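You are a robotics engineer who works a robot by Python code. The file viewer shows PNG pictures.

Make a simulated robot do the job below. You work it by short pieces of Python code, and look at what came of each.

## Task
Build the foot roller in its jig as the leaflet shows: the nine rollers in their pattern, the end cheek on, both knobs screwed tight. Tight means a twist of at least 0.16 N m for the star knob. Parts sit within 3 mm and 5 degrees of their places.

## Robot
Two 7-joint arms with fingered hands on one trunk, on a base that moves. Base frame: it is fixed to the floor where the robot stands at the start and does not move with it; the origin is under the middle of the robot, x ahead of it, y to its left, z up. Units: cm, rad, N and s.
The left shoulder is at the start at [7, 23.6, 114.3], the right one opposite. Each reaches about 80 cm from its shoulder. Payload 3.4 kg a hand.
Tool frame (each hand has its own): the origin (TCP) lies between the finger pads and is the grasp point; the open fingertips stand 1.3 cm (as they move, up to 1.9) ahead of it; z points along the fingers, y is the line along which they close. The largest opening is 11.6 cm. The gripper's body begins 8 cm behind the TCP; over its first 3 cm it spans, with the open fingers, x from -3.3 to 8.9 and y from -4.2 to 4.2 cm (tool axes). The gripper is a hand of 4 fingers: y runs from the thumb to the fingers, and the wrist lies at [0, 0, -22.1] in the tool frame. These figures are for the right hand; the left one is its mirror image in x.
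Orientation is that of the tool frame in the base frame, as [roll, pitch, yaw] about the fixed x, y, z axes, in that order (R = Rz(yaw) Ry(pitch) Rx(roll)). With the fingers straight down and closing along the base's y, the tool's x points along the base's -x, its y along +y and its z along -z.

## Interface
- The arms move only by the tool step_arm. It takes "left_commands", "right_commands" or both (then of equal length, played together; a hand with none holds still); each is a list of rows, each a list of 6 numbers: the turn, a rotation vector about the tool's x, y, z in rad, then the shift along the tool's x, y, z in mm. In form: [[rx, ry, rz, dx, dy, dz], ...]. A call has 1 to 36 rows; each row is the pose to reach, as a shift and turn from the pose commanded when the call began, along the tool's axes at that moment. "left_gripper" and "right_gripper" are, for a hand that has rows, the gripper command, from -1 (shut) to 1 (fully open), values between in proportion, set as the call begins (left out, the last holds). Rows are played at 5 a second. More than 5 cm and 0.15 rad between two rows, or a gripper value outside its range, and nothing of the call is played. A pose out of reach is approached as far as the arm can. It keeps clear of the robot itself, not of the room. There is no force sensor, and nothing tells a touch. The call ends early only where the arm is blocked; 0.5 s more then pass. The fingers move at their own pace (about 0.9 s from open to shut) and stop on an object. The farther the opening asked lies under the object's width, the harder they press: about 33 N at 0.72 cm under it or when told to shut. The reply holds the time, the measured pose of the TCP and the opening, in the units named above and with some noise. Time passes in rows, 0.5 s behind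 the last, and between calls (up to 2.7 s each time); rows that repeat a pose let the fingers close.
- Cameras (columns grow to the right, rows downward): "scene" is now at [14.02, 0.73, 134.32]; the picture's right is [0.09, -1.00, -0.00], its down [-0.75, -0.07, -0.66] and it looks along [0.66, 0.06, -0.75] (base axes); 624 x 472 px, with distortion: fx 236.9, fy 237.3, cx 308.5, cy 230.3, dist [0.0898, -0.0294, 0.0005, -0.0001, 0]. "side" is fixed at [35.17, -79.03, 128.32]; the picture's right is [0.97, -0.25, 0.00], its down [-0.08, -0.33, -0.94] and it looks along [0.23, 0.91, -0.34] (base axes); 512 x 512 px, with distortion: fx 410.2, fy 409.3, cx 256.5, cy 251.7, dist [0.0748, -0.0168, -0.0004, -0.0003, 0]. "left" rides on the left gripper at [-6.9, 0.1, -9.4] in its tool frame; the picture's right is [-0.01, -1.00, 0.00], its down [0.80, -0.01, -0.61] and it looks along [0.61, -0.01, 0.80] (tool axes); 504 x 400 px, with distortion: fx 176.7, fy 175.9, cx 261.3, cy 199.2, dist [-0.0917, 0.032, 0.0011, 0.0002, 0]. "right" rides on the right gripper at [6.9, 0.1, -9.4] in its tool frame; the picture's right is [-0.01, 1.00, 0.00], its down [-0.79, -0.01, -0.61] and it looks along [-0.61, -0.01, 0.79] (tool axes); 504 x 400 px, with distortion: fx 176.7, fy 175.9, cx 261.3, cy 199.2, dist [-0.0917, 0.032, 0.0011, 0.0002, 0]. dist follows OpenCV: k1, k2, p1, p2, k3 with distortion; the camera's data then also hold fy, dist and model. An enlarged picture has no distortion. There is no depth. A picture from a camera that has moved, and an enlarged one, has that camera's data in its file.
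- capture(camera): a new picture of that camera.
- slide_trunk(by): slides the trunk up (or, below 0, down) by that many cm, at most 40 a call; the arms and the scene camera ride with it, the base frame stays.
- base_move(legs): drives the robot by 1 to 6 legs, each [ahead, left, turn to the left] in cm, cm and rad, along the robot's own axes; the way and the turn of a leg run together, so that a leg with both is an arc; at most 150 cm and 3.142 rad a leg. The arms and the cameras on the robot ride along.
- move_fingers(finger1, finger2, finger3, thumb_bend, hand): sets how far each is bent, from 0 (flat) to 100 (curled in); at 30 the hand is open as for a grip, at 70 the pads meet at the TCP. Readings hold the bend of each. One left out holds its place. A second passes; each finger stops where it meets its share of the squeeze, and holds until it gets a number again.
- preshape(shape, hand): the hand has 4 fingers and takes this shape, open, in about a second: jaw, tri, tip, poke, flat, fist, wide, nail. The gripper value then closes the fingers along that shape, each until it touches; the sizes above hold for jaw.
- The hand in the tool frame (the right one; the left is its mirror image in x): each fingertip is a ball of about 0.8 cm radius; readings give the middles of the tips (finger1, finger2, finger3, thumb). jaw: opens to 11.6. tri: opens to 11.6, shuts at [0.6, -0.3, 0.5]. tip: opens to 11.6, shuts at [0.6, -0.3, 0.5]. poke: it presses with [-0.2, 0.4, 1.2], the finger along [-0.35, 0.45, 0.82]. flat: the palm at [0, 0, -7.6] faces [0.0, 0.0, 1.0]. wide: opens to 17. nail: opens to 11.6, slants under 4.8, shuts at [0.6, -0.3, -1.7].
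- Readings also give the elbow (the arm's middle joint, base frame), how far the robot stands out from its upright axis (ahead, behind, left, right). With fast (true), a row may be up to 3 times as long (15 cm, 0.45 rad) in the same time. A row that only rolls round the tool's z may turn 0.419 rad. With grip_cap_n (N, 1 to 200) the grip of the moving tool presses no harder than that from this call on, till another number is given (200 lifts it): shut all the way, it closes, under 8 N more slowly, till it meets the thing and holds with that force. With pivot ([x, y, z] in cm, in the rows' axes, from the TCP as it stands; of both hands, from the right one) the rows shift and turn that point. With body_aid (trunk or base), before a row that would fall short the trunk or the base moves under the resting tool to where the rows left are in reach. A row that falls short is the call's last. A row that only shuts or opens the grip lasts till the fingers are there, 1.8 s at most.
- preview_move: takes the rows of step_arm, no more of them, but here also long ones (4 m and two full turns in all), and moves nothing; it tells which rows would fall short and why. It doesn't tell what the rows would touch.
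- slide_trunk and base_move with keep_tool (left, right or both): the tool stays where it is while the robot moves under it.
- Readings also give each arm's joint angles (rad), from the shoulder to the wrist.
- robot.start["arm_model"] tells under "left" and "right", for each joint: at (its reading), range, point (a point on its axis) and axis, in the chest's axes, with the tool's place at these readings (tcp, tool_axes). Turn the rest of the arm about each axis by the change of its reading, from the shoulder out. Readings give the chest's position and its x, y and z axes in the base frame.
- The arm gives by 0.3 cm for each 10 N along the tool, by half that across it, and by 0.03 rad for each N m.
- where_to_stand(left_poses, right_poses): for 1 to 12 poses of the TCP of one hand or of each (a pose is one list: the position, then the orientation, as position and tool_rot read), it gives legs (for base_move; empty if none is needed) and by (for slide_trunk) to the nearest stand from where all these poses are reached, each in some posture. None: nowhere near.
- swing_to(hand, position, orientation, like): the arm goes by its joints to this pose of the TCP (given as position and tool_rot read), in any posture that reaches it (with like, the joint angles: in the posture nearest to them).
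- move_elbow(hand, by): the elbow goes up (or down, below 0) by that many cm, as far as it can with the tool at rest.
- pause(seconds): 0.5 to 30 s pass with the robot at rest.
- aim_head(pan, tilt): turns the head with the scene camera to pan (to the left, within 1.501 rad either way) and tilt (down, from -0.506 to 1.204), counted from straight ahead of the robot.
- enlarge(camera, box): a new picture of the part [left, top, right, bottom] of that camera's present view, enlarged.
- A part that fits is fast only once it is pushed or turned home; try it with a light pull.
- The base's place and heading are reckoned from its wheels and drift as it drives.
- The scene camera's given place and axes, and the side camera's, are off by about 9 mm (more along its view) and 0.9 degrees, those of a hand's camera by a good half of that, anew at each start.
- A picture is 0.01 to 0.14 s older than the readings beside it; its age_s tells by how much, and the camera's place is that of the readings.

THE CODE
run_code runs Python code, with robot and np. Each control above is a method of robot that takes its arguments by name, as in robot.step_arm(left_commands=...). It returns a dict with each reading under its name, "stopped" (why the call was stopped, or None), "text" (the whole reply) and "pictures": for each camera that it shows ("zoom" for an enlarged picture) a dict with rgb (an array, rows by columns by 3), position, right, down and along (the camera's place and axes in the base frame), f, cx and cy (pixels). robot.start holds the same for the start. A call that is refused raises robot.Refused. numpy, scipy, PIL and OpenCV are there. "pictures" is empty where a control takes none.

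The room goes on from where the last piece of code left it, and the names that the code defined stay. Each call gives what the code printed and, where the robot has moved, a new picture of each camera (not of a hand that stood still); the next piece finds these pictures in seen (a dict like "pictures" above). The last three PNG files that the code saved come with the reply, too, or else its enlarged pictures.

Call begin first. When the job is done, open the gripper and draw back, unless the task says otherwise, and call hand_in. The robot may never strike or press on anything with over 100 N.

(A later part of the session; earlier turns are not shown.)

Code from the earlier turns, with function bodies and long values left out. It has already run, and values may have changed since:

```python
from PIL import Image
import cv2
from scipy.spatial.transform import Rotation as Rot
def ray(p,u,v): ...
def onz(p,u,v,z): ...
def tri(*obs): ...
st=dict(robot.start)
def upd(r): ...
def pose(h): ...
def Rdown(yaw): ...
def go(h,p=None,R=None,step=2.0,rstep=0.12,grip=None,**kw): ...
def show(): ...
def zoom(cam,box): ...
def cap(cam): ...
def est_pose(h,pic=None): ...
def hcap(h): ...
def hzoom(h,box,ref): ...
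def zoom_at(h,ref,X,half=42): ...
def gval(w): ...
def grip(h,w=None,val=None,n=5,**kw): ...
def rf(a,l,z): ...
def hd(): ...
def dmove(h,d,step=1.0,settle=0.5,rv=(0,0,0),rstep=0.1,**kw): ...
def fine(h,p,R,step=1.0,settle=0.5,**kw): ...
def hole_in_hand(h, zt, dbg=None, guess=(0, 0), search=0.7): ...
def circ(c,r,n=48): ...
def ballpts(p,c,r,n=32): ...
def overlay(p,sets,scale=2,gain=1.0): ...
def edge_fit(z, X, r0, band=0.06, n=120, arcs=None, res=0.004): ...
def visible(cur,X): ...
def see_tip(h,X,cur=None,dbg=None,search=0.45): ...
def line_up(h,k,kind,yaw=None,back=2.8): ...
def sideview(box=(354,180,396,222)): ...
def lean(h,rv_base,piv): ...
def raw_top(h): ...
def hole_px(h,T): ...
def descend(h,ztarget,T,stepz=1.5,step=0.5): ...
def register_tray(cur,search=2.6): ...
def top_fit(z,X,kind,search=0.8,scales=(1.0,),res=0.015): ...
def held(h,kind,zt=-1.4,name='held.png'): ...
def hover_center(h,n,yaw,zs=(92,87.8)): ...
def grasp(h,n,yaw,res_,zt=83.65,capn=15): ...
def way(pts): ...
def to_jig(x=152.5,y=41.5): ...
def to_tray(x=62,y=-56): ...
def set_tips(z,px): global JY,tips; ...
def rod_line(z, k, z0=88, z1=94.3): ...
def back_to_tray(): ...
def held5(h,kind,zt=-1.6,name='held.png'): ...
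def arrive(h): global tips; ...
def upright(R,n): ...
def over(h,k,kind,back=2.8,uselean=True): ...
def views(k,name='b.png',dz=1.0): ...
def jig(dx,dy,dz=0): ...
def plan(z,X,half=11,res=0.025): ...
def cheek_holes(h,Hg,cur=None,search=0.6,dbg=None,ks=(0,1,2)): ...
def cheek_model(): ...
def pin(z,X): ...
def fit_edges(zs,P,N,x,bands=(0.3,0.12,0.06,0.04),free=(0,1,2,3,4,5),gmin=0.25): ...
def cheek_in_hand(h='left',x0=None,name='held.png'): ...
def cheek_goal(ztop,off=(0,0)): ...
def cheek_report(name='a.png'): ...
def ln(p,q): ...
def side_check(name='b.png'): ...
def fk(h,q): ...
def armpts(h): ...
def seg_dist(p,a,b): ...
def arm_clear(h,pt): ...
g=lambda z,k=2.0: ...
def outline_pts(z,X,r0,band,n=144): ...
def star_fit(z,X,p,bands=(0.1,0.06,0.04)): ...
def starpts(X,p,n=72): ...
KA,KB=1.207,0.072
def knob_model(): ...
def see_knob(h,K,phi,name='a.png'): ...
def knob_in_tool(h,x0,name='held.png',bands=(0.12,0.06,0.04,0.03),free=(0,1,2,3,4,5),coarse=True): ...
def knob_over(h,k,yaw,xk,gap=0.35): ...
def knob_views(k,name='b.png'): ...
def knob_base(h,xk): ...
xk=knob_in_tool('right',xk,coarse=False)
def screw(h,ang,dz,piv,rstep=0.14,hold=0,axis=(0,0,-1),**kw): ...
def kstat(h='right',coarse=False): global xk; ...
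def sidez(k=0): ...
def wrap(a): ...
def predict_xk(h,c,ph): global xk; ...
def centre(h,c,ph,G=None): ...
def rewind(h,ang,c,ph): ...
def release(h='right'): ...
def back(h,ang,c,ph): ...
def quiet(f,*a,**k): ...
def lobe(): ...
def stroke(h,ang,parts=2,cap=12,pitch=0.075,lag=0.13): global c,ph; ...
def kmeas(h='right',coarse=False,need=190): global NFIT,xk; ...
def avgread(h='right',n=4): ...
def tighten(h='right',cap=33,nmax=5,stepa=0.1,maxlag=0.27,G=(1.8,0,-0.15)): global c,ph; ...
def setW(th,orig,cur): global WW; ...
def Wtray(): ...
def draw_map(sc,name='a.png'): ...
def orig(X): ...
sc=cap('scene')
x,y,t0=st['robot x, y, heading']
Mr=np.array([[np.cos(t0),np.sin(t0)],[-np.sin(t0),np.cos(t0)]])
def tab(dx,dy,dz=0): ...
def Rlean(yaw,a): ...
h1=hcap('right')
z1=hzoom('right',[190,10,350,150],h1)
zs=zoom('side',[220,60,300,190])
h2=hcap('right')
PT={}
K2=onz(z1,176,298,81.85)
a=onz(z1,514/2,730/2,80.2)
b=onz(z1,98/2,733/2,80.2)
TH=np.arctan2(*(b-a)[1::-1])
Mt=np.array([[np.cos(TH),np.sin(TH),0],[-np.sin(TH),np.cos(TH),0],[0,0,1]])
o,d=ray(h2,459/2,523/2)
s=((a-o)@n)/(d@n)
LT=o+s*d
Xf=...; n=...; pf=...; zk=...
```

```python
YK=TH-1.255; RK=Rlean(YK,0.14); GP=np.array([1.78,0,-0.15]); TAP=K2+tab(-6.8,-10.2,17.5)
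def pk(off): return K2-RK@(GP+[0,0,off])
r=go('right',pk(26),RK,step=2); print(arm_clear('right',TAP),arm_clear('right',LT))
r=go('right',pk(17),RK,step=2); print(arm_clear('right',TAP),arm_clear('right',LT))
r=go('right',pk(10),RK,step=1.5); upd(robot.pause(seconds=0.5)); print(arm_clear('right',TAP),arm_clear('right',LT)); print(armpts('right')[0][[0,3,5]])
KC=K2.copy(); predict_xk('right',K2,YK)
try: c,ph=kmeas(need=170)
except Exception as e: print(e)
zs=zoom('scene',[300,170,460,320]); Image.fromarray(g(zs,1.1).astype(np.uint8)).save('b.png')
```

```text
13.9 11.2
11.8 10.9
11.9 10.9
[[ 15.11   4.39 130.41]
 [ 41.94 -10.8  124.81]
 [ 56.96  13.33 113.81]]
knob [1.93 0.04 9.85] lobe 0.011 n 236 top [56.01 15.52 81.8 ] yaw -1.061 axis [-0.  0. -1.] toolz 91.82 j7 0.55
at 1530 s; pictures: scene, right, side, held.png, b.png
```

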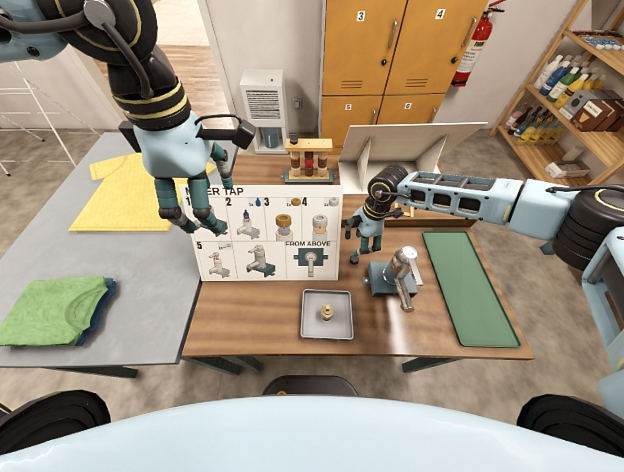

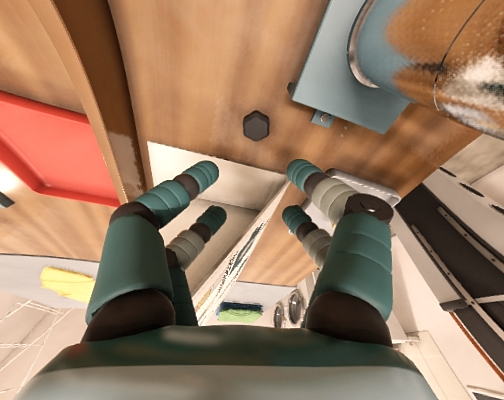

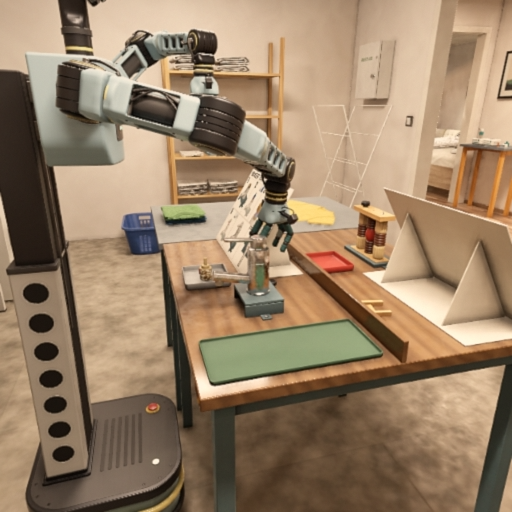

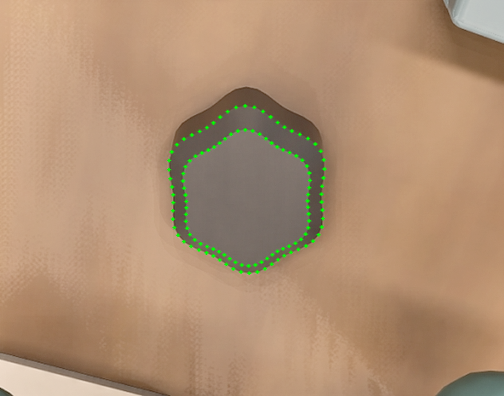

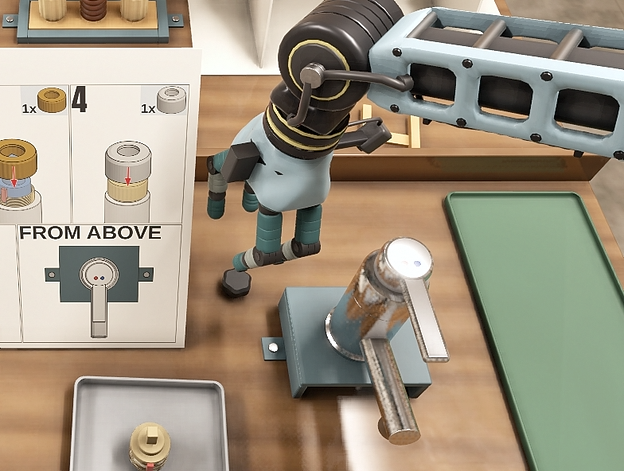

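```python
zs=zoom('scene',[335,190,400,255]); P,R=est_pose('right')
def box(lo,hi,n=25):
    out=[]
    for ax in range(3):
        o=[i for i in range(3) if i!=ax]
        for a in (lo,hi):
            for b in (lo,hi):
                for s in np.linspace(0,1,n):
                    p=np.zeros(3); p[ax]=lo[ax]+s*(hi[ax]-lo[ax]); p[o[0]]=a[o[0]]; p[o[1]]=b[o[1]]; out.append(p)
    return np.array(out)
B=box([-3.3,-4.2,-12.3],[3.3,4.2,-8])@R.T+P; T=np.array(st['right_fingertips'])@R.T+P
edge=np.array([K2+tab(-6.84,5.98,-1.65)+s*tab(15.15,0,26.2) for s in np.linspace(0,1,60)])
Image.fromarray(overlay(zs,[B,T,edge],scale=2,gain=1.0)).save('a.png')
Image.fromarray(cv2.resize(g(zoom('side',[235,150,315,260]),1.1).astype(np.uint8),None,fx=2,fy=2)).save('b.png')
```

```text
at 1530 s; pictures: a.png, b.png
```

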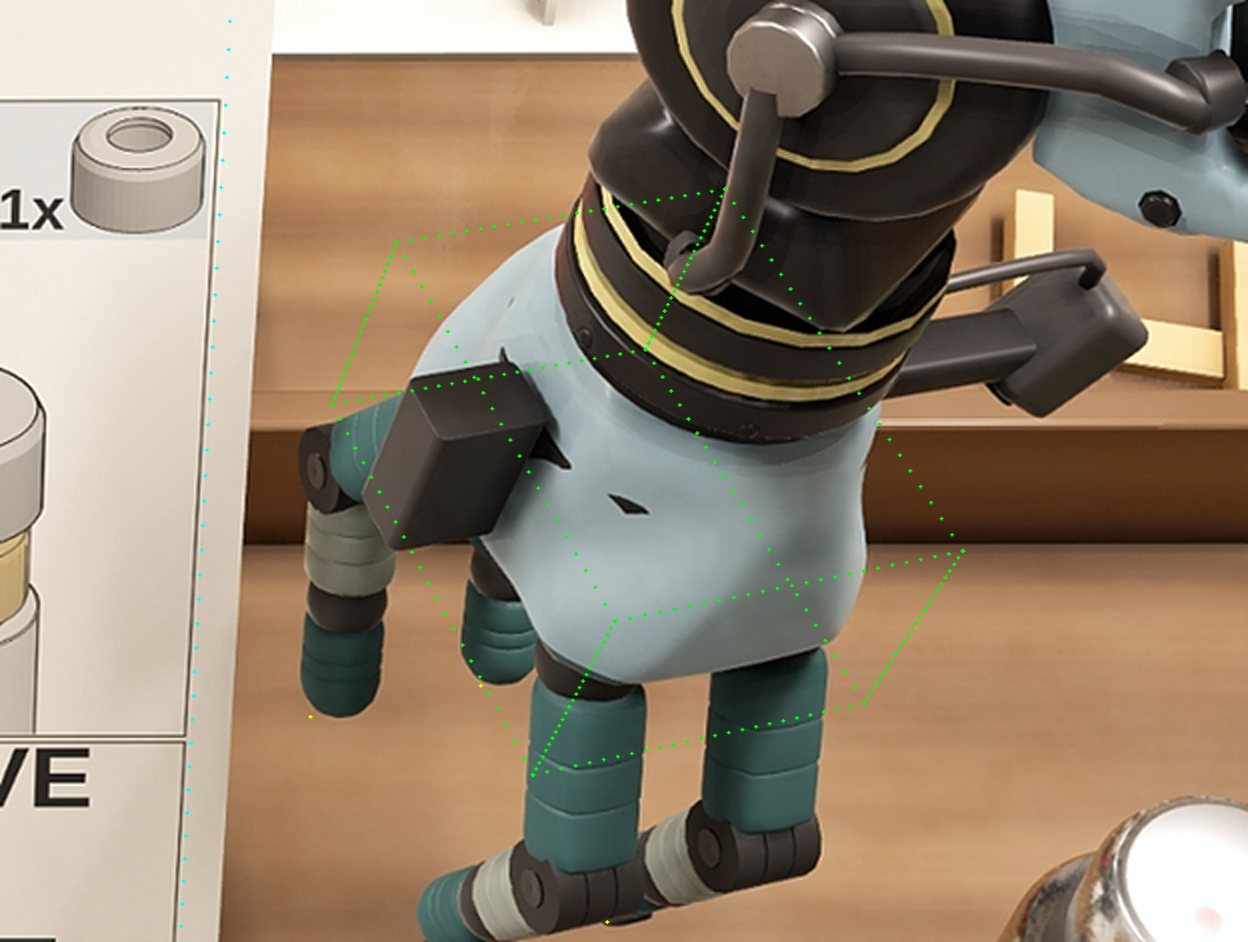

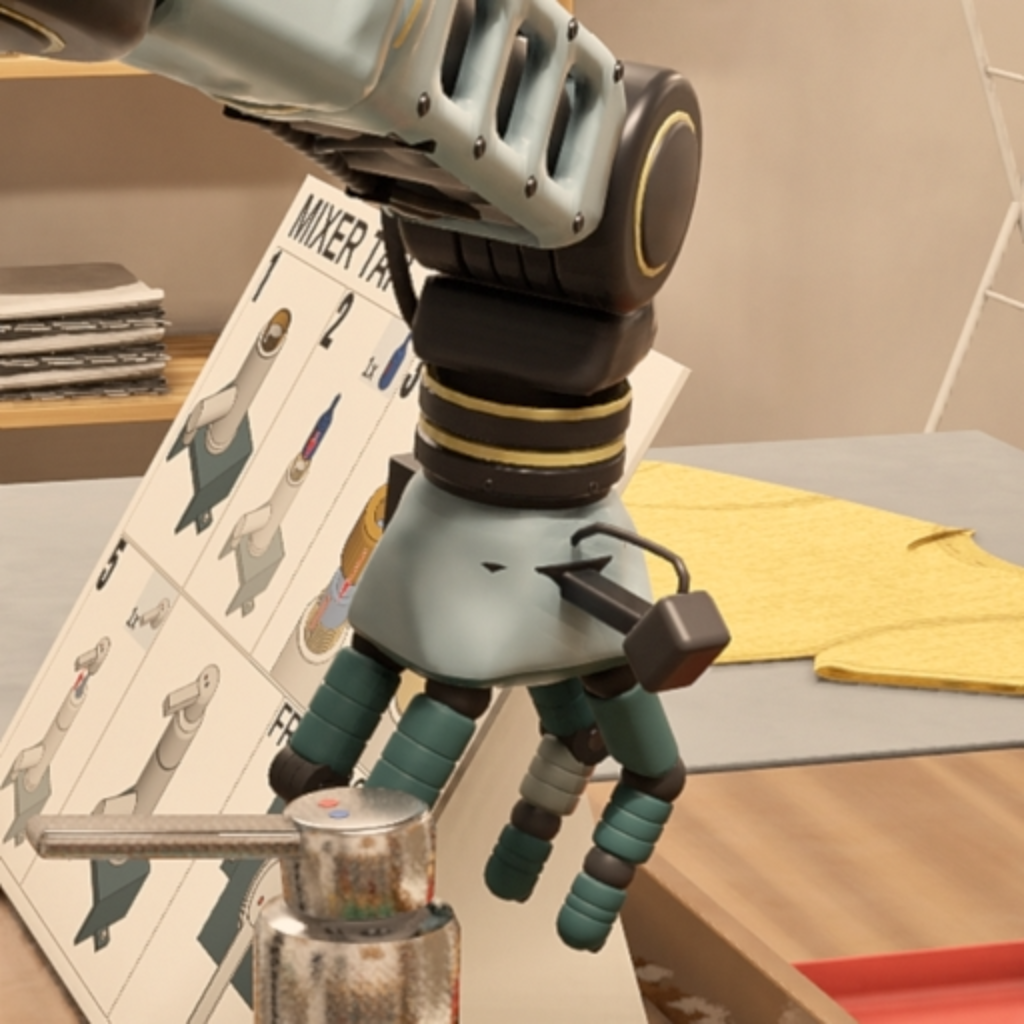

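```python
K2=np.array([c[0],c[1],81.83]); YK=ph; RK=Rlean(YK,0.175)
r=go('right',pk(9),RK,step=1); r=go('right',pk(3),RK,step=1); upd(robot.pause(seconds=0.5)); print(arm_clear('right',TAP),arm_clear('right',LT))
KC=K2.copy(); predict_xk('right',K2,YK); c,ph=kmeas(need=170)
zs=zoom('scene',[325,205,405,285]); Image.fromarray(cv2.resize(g(zs,1.1).astype(np.uint8),None,fx=1.5,fy=1.5)).save('b.png')
```

```text
11.4 11.3
knob [1.74 0.07 2.88] lobe -0.000 n 224 top [55.93 15.52 81.84] yaw -1.061 axis [-0.01  0.   -1.  ] toolz 84.97 j7 0.46
at 1533 s; pictures: scene, right, side, held.png, b.png
```

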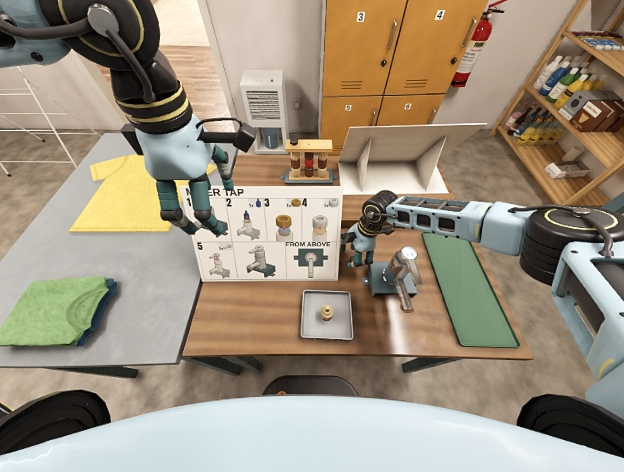

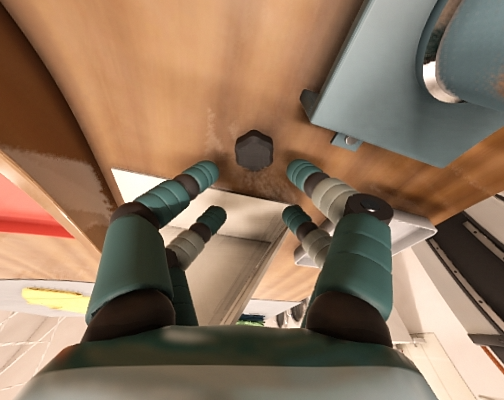

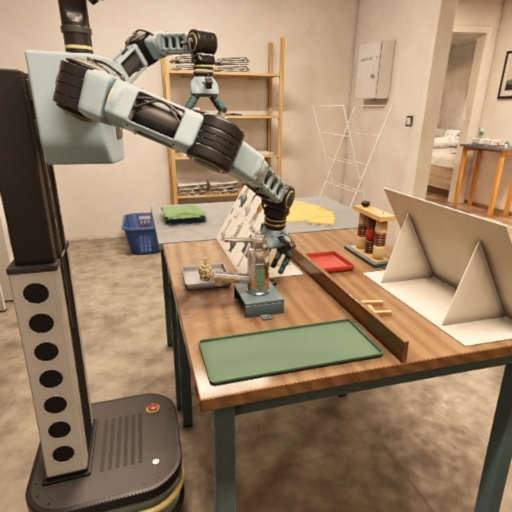

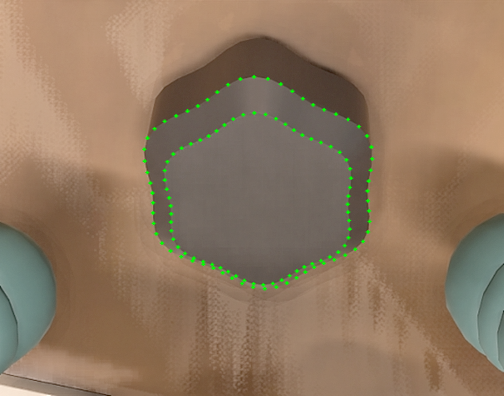

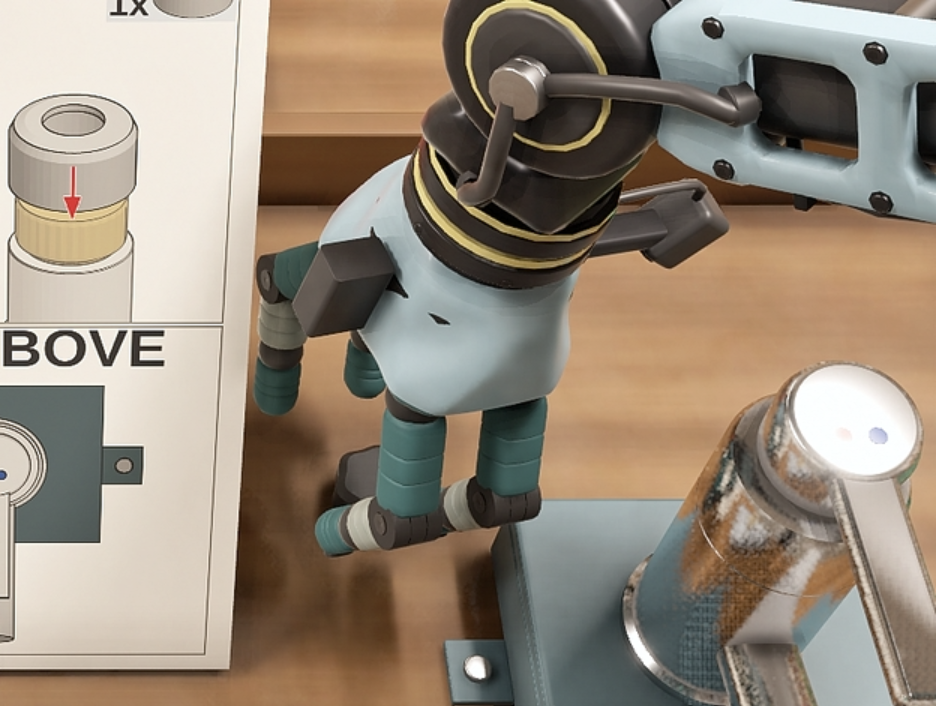

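```python
GP=np.array([1.70,0,-0.15])
P,R=est_pose('right'); d=R@(xk[:3]-GP); r=dmove('right',d*0.75,step=0.7)
predict_xk('right',c,ph); c,ph=kmeas(need=170)
P,R=est_pose('right'); d=R@(xk[:3]-GP); r=dmove('right',d,step=0.4)
predict_xk('right',c,ph); c,ph=kmeas(need=170)
if np.linalg.norm(xk[:3]-GP)<0.2:
    grip('right',val=-1,n=8,grip_cap_n=8); upd(robot.pause(seconds=0.5)); c,ph=kmeas(need=170); print(st['right_fingertips'])
zs=zoom('scene',[325,205,405,285]); Image.fromarray(cv2.resize(g(zs,1.1).astype(np.uint8),None,fx=1.5,fy=1.5)).save('b.png')
```

```text
knob [1.78 0.03 0.54] lobe -0.001 n 206 top [55.89 15.51 81.83] yaw -1.060 axis [-0.  0. -1.] toolz 82.67 j7 0.44
knob [ 1.71 -0.05 -0.12] lobe -0.001 n 205 top [55.99 15.43 81.86] yaw -1.060 axis [-0.  0. -1.] toolz 82.04 j7 0.43
knob [ 1.78 -0.01 -0.16] lobe -0.000 n 199 top [55.99 15.35 81.88] yaw -1.061 axis [-0.02 -0.01 -1.  ] toolz 82.04 j7 0.43
[[1.9, 2.11, 0.45], [-1.89, 0.56, 0.38], [-1.92, -0.69, 0.42], [1.82, -2.15, 0.47]]
at 1538 s; pictures: scene, right, side, held.png, b.png
```

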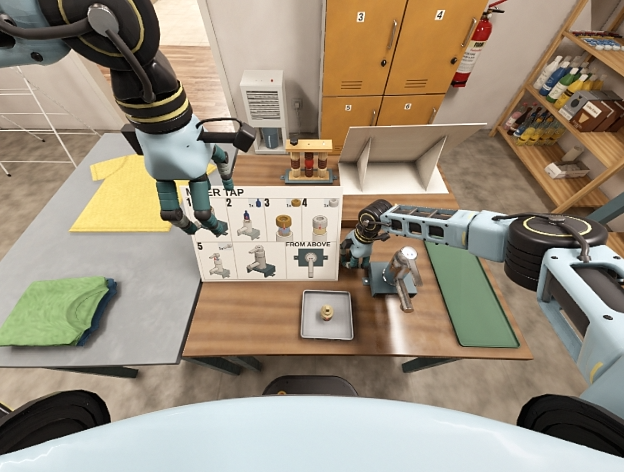

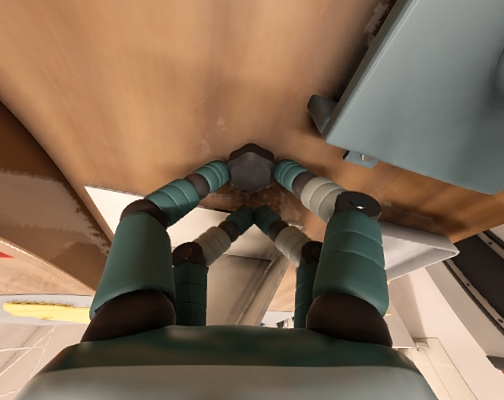

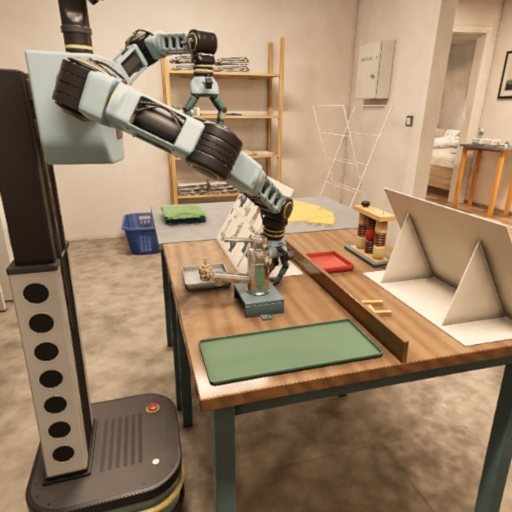

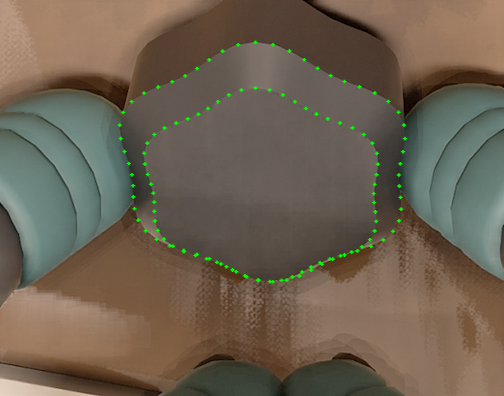

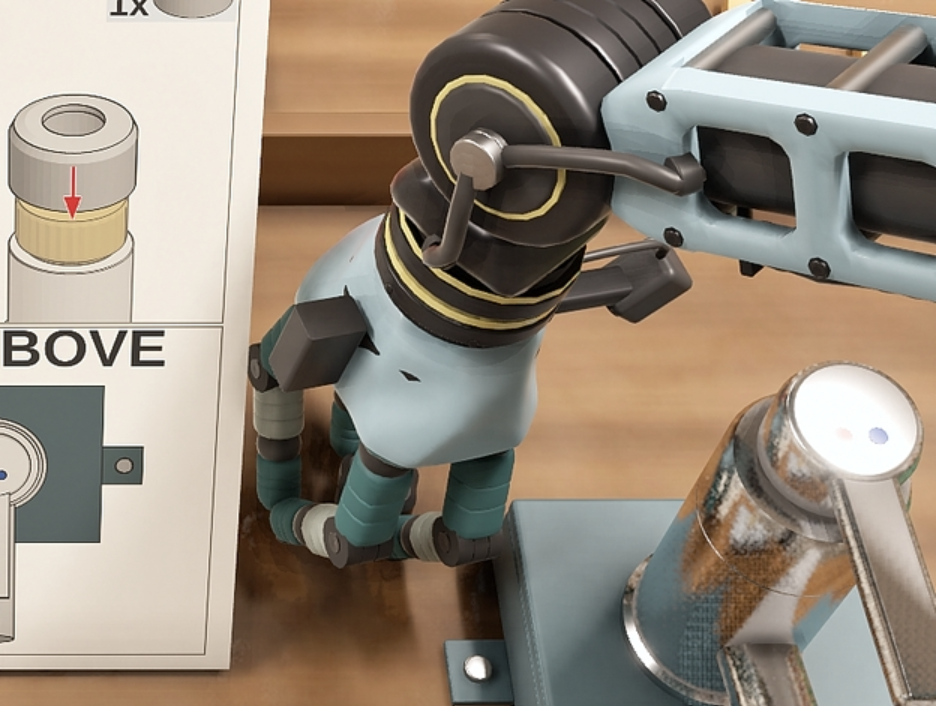

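```python
P,R=pose('right'); r=dmove('right',-R[:,2]*1.0,step=0.4)
xk=knob_in_tool('right',xk,coarse=False); print(st['right_fingertips'])
upd(robot.pause(seconds=20)); xk=knob_in_tool('right',xk,coarse=False); print(st['right_fingertips'])
```

```text
knob at [ 1.78 -0.05 -0.21] axis [0.17 0.02 0.98] lobe -0.001 202 233
[[1.89, 2.06, 0.42], [-1.89, 0.56, 0.38], [-1.92, -0.69, 0.42], [1.89, -2.19, 0.39]]
knob at [ 1.78  0.01 -0.2 ] axis [0.18 0.   0.98] lobe 0.005 206 235
[[1.9, 2.18, 0.52], [-1.89, 0.56, 0.38], [-1.92, -0.69, 0.42], [1.89, -2.19, 0.39]]
at 1560 s; pictures: scene, right, side, held.png
```

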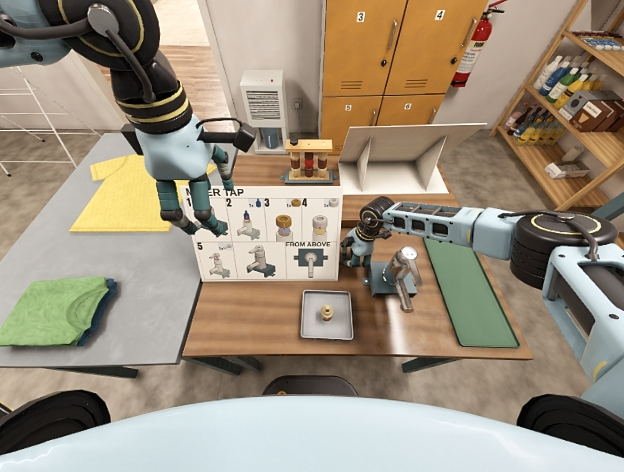

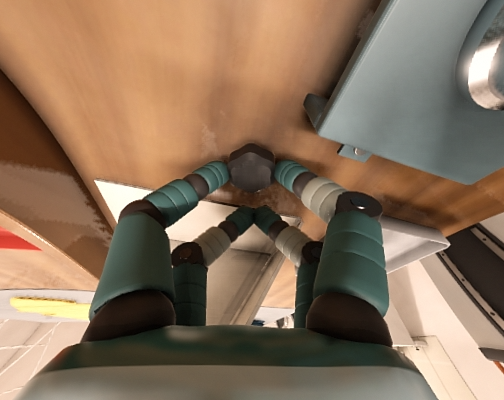

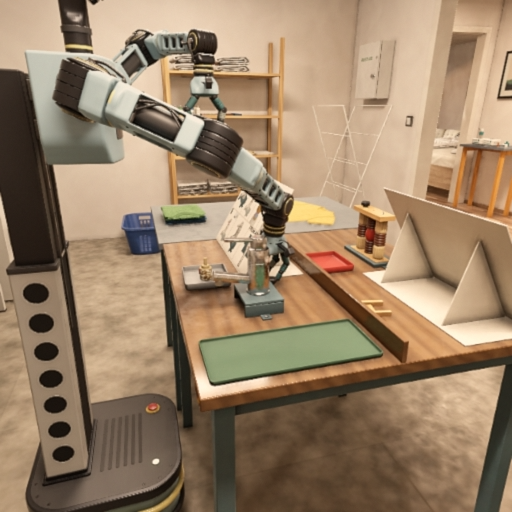

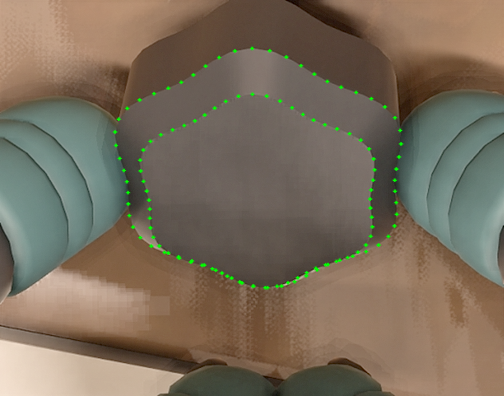

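```python
grip('right',val=-1,n=3,grip_cap_n=10)
P,R=pose('right'); r=dmove('right',-R[:,2]*28,step=1.3,settle=0)
xk=knob_in_tool('right',xk,coarse=False)
P,R=pose('right'); r=go('right',[P[0],P[1],122],R,step=2)
r=go('right',rf(37,-15,123),Rdown(hd()-np.pi/2),step=2,rstep=0.06); upd(robot.pause(seconds=0.5))
xk=knob_in_tool('right',xk,coarse=False); print(st['right_fingertips'],st['right_joint angles'])
```

```text
knob at [ 1.83  0.06 -0.15] axis [ 0.18 -0.02  0.98] lobe 0.012 204 233
knob at [ 1.88 -0.04 -0.13] axis [0.17 0.02 0.98] lobe 0.000 206 229
[[1.93, 1.94, 0.49], [-1.89, 0.56, 0.38], [-1.86, -0.57, 0.44], [1.93, -2.09, 0.43]] [1.988, 0.876, -1.539, 2.093, -1.162, 1.737, 1.253]
at 1570 s; pictures: scene, right, side, held.png
```

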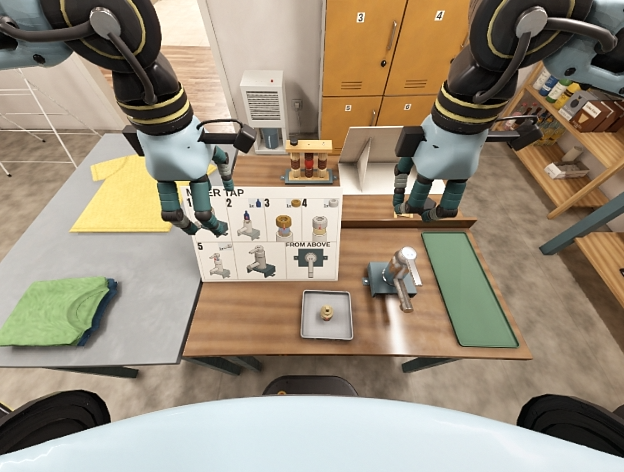

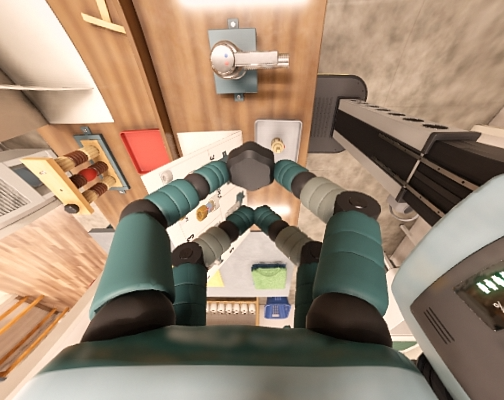

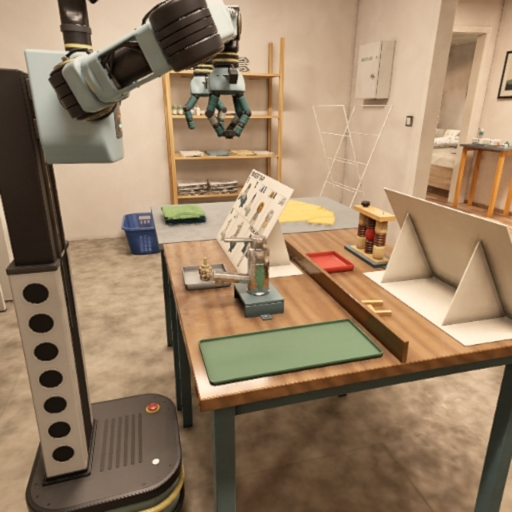

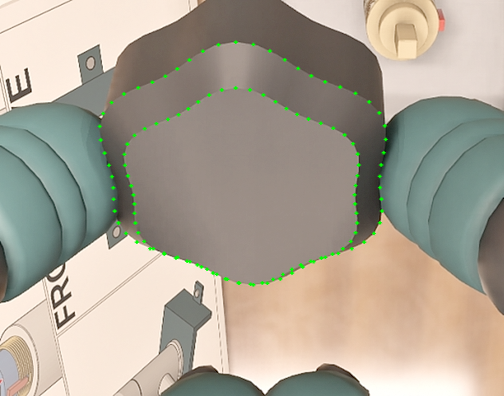

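```python
setW(TH,(64,22),K2[:2]+tab(1.0,0.5)[:2])
M,t,th=WW; print(M.T@(np.array(st['robot x, y, heading'][:2])-t))
for wp in [(6,30,0),(4,-10,0)]:
    r=way([wp]); xk=knob_in_tool('right',xk,coarse=False); print(st['right_fingertips'])
draw_map(cap('scene'))
```

```text
[13.73 35.47]
[-1.5, 12.5, 0.209]
knob at [ 1.9  -0.03 -0.15] axis [0.17 0.02 0.98] lobe 0.001 203 232
[[1.93, 1.94, 0.49], [-1.89, 0.56, 0.38], [-1.86, -0.57, 0.44], [1.93, -2.09, 0.43]]
[4.31, -26.56, 0.199]
knob at [ 1.89 -0.03 -0.14] axis [0.17 0.02 0.98] lobe 0.001 206 232
[[1.93, 1.94, 0.49], [-1.89, 0.56, 0.38], [-1.86, -0.57, 0.44], [1.93, -2.09, 0.43]]
at 1574 s; pictures: scene, right, left, side, held.png, a.png
```

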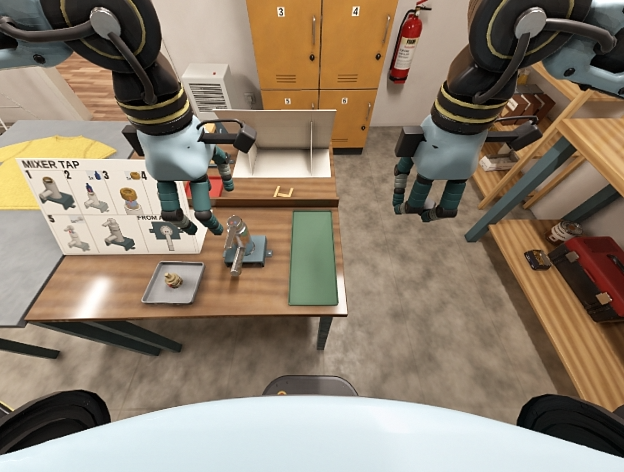

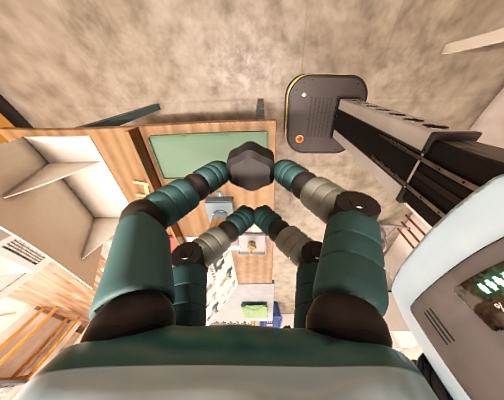

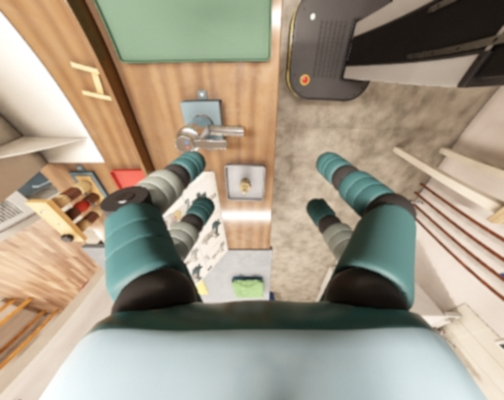

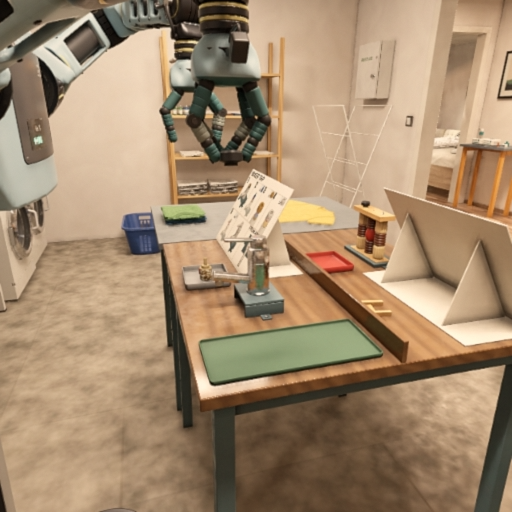

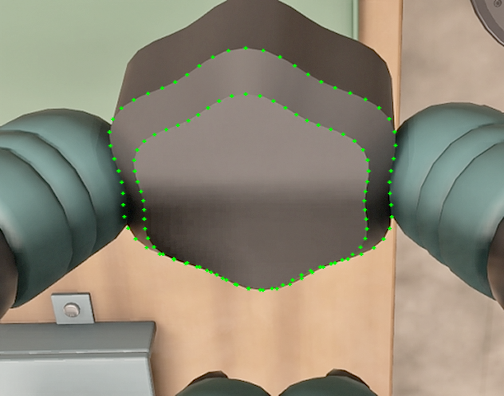

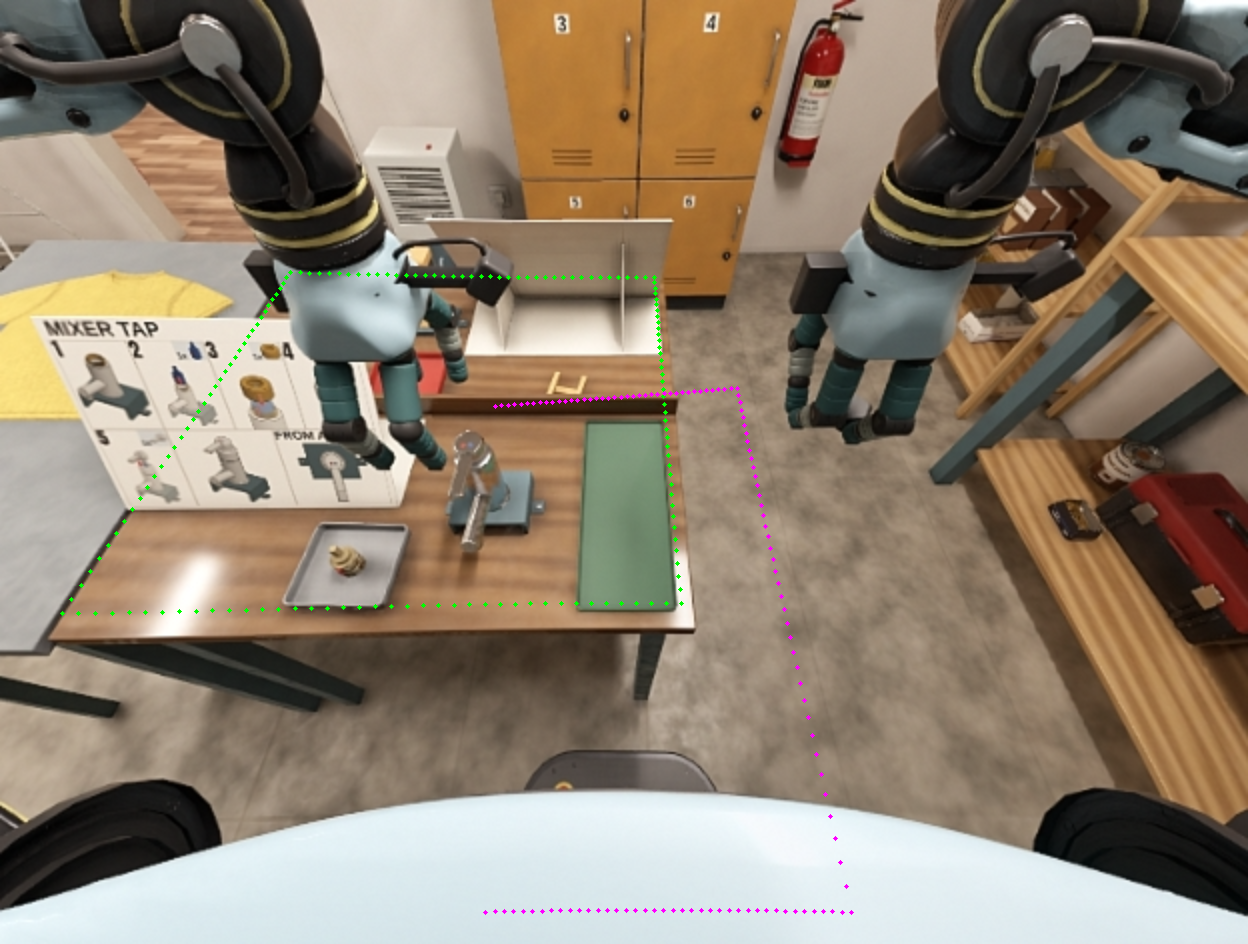

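```python
for wp in [(2,-62,0),(2,-62,np.pi/2),(100,-62,np.pi/2),(100,-62,np.pi),(162,-62,np.pi),(158,41.5,np.pi)]:
    r=way([wp]); xk=knob_in_tool('right',xk,coarse=False)
    if r.get('stopped') or xk[0]>2.35 or xk[2]>0.1: break
draw_map(cap('scene')); print(st['right_fingertips'])
```

```text
[13.11, -78.63, 0.205]
knob at [ 1.9  -0.03 -0.15] axis [0.18 0.02 0.98] lobe 0.000 204 233
[13.28, -79.12, 1.795]
knob at [ 1.91 -0.04 -0.16] axis [0.17 0.02 0.98] lobe 0.001 207 234
[108.28, -58.7, 1.777]
knob at [ 1.91 -0.04 -0.15] axis [0.17 0.02 0.98] lobe 0.002 203 232
[109.3, -58.85, -2.966]
knob at [ 1.93 -0.05 -0.17] axis [0.17 0.02 0.98] lobe 0.004 196 236
[169.71, -45.43, -2.934]
knob at [ 1.94 -0.05 -0.17] axis [0.18 0.02 0.98] lobe 0.005 206 235
[144.31, 53.32, -2.938]
knob at [ 1.93 -0.05 -0.17] axis [0.17 0.02 0.98] lobe 0.003 204 233
[[1.93, 2.06, 0.36], [-1.89, 0.56, 0.38], [-1.86, -0.57, 0.44], [1.93, -2.09, 0.43]]
at 1601 s; pictures: scene, right, left, side, held.png, a.png
```

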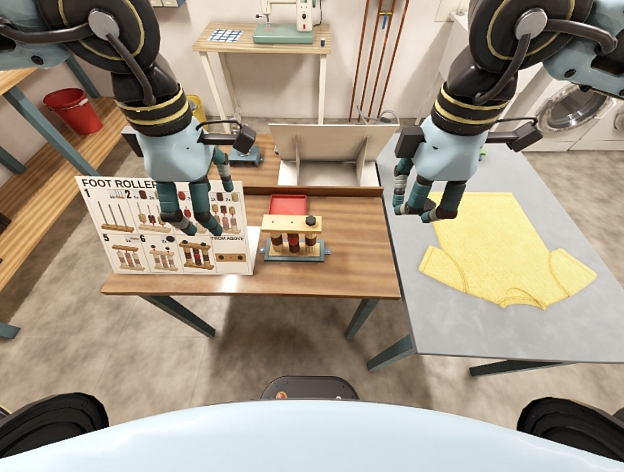

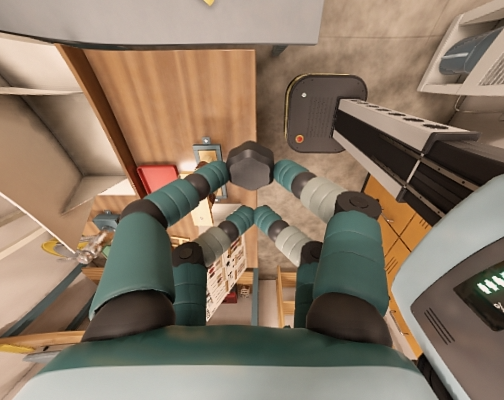

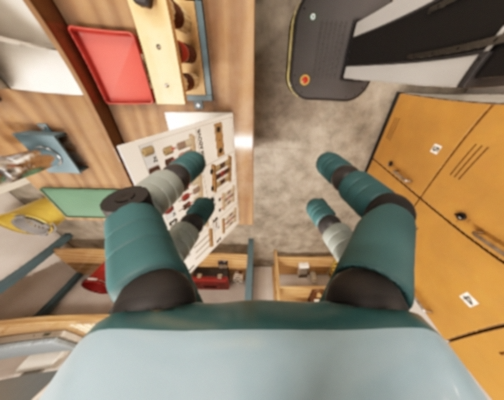

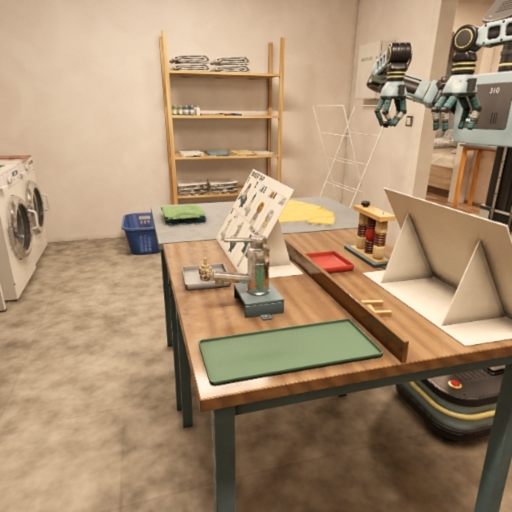

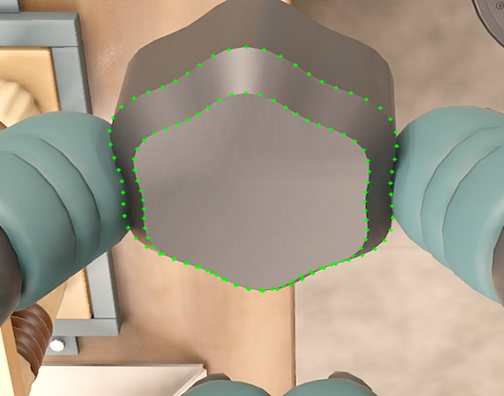

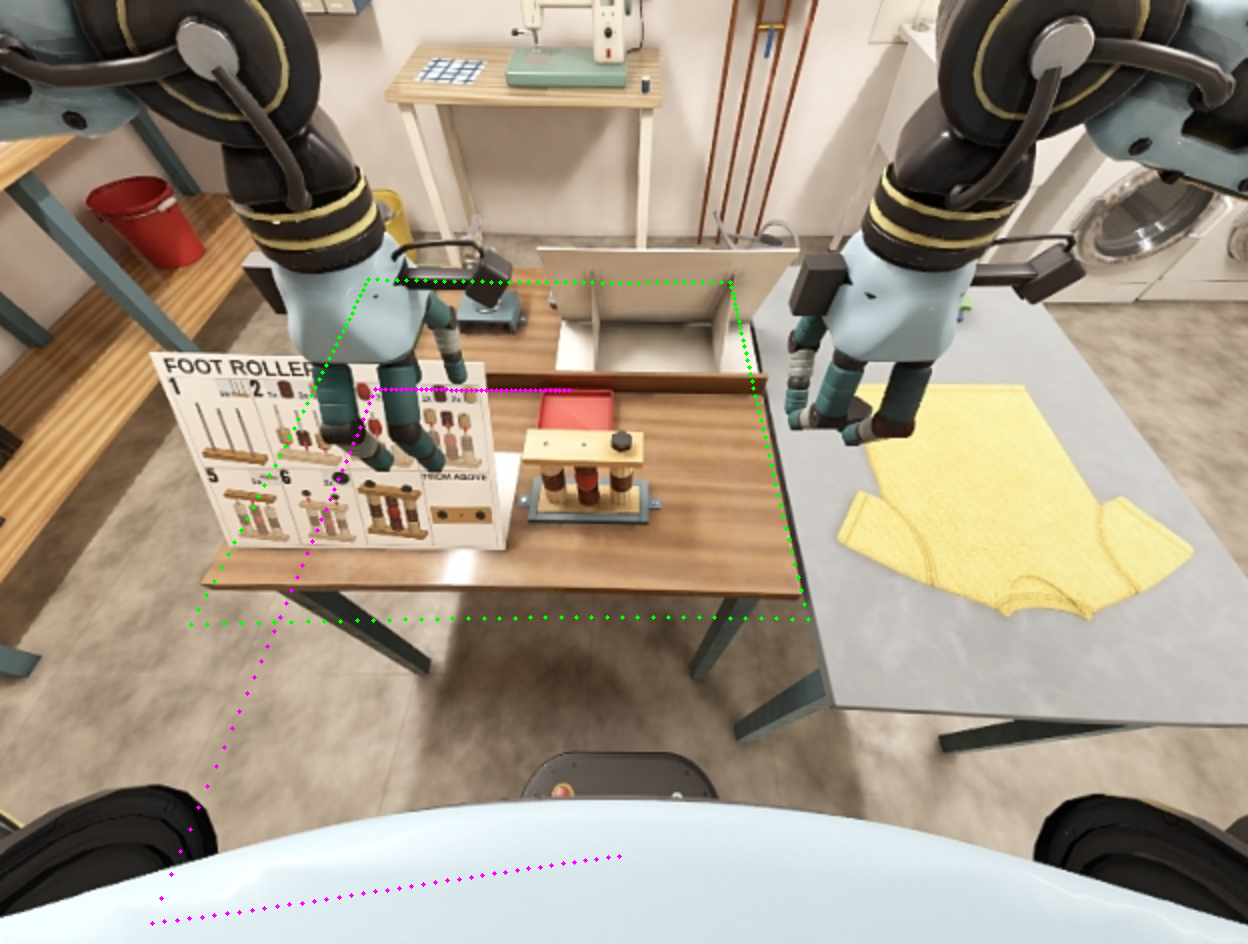

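```python
sc=cap('scene'); x,y,t0=st['robot x, y, heading']; Mr=np.array([[np.cos(t0),np.sin(t0)],[-np.sin(t0),np.cos(t0)]])
kk=onz(sc,311,219,98.15); aa=onz(sc,273,221,97.1); print(Mr@(kk[:2]-[x,y]),Mr@(aa[:2]-[x,y]))
d=Mr@(kk[:2]-[x,y])-[47.5,-10.0]; print(d)
r=upd(robot.base_move(legs=[[float(d[0]),float(d[1]),0.0]])); print(st['robot x, y, heading'])
sc=cap('scene'); zs=zoom('scene',[270,185,380,300]); Image.fromarray(cv2.resize(g(zs,1.1).astype(np.uint8),None,fx=2,fy=2)).save('a.png')
hl=hcap('left'); Image.fromarray(cv2.resize(np.asarray(hl['rgb']),None,fx=2,fy=2)).save('b.png')
```

```text
[54.09 -0.48] [54.17 10.22]
[6.59 9.52]
[139.84, 42.57, -2.94]
at 1604 s; pictures: scene, right, left, side, a.png, b.png
```

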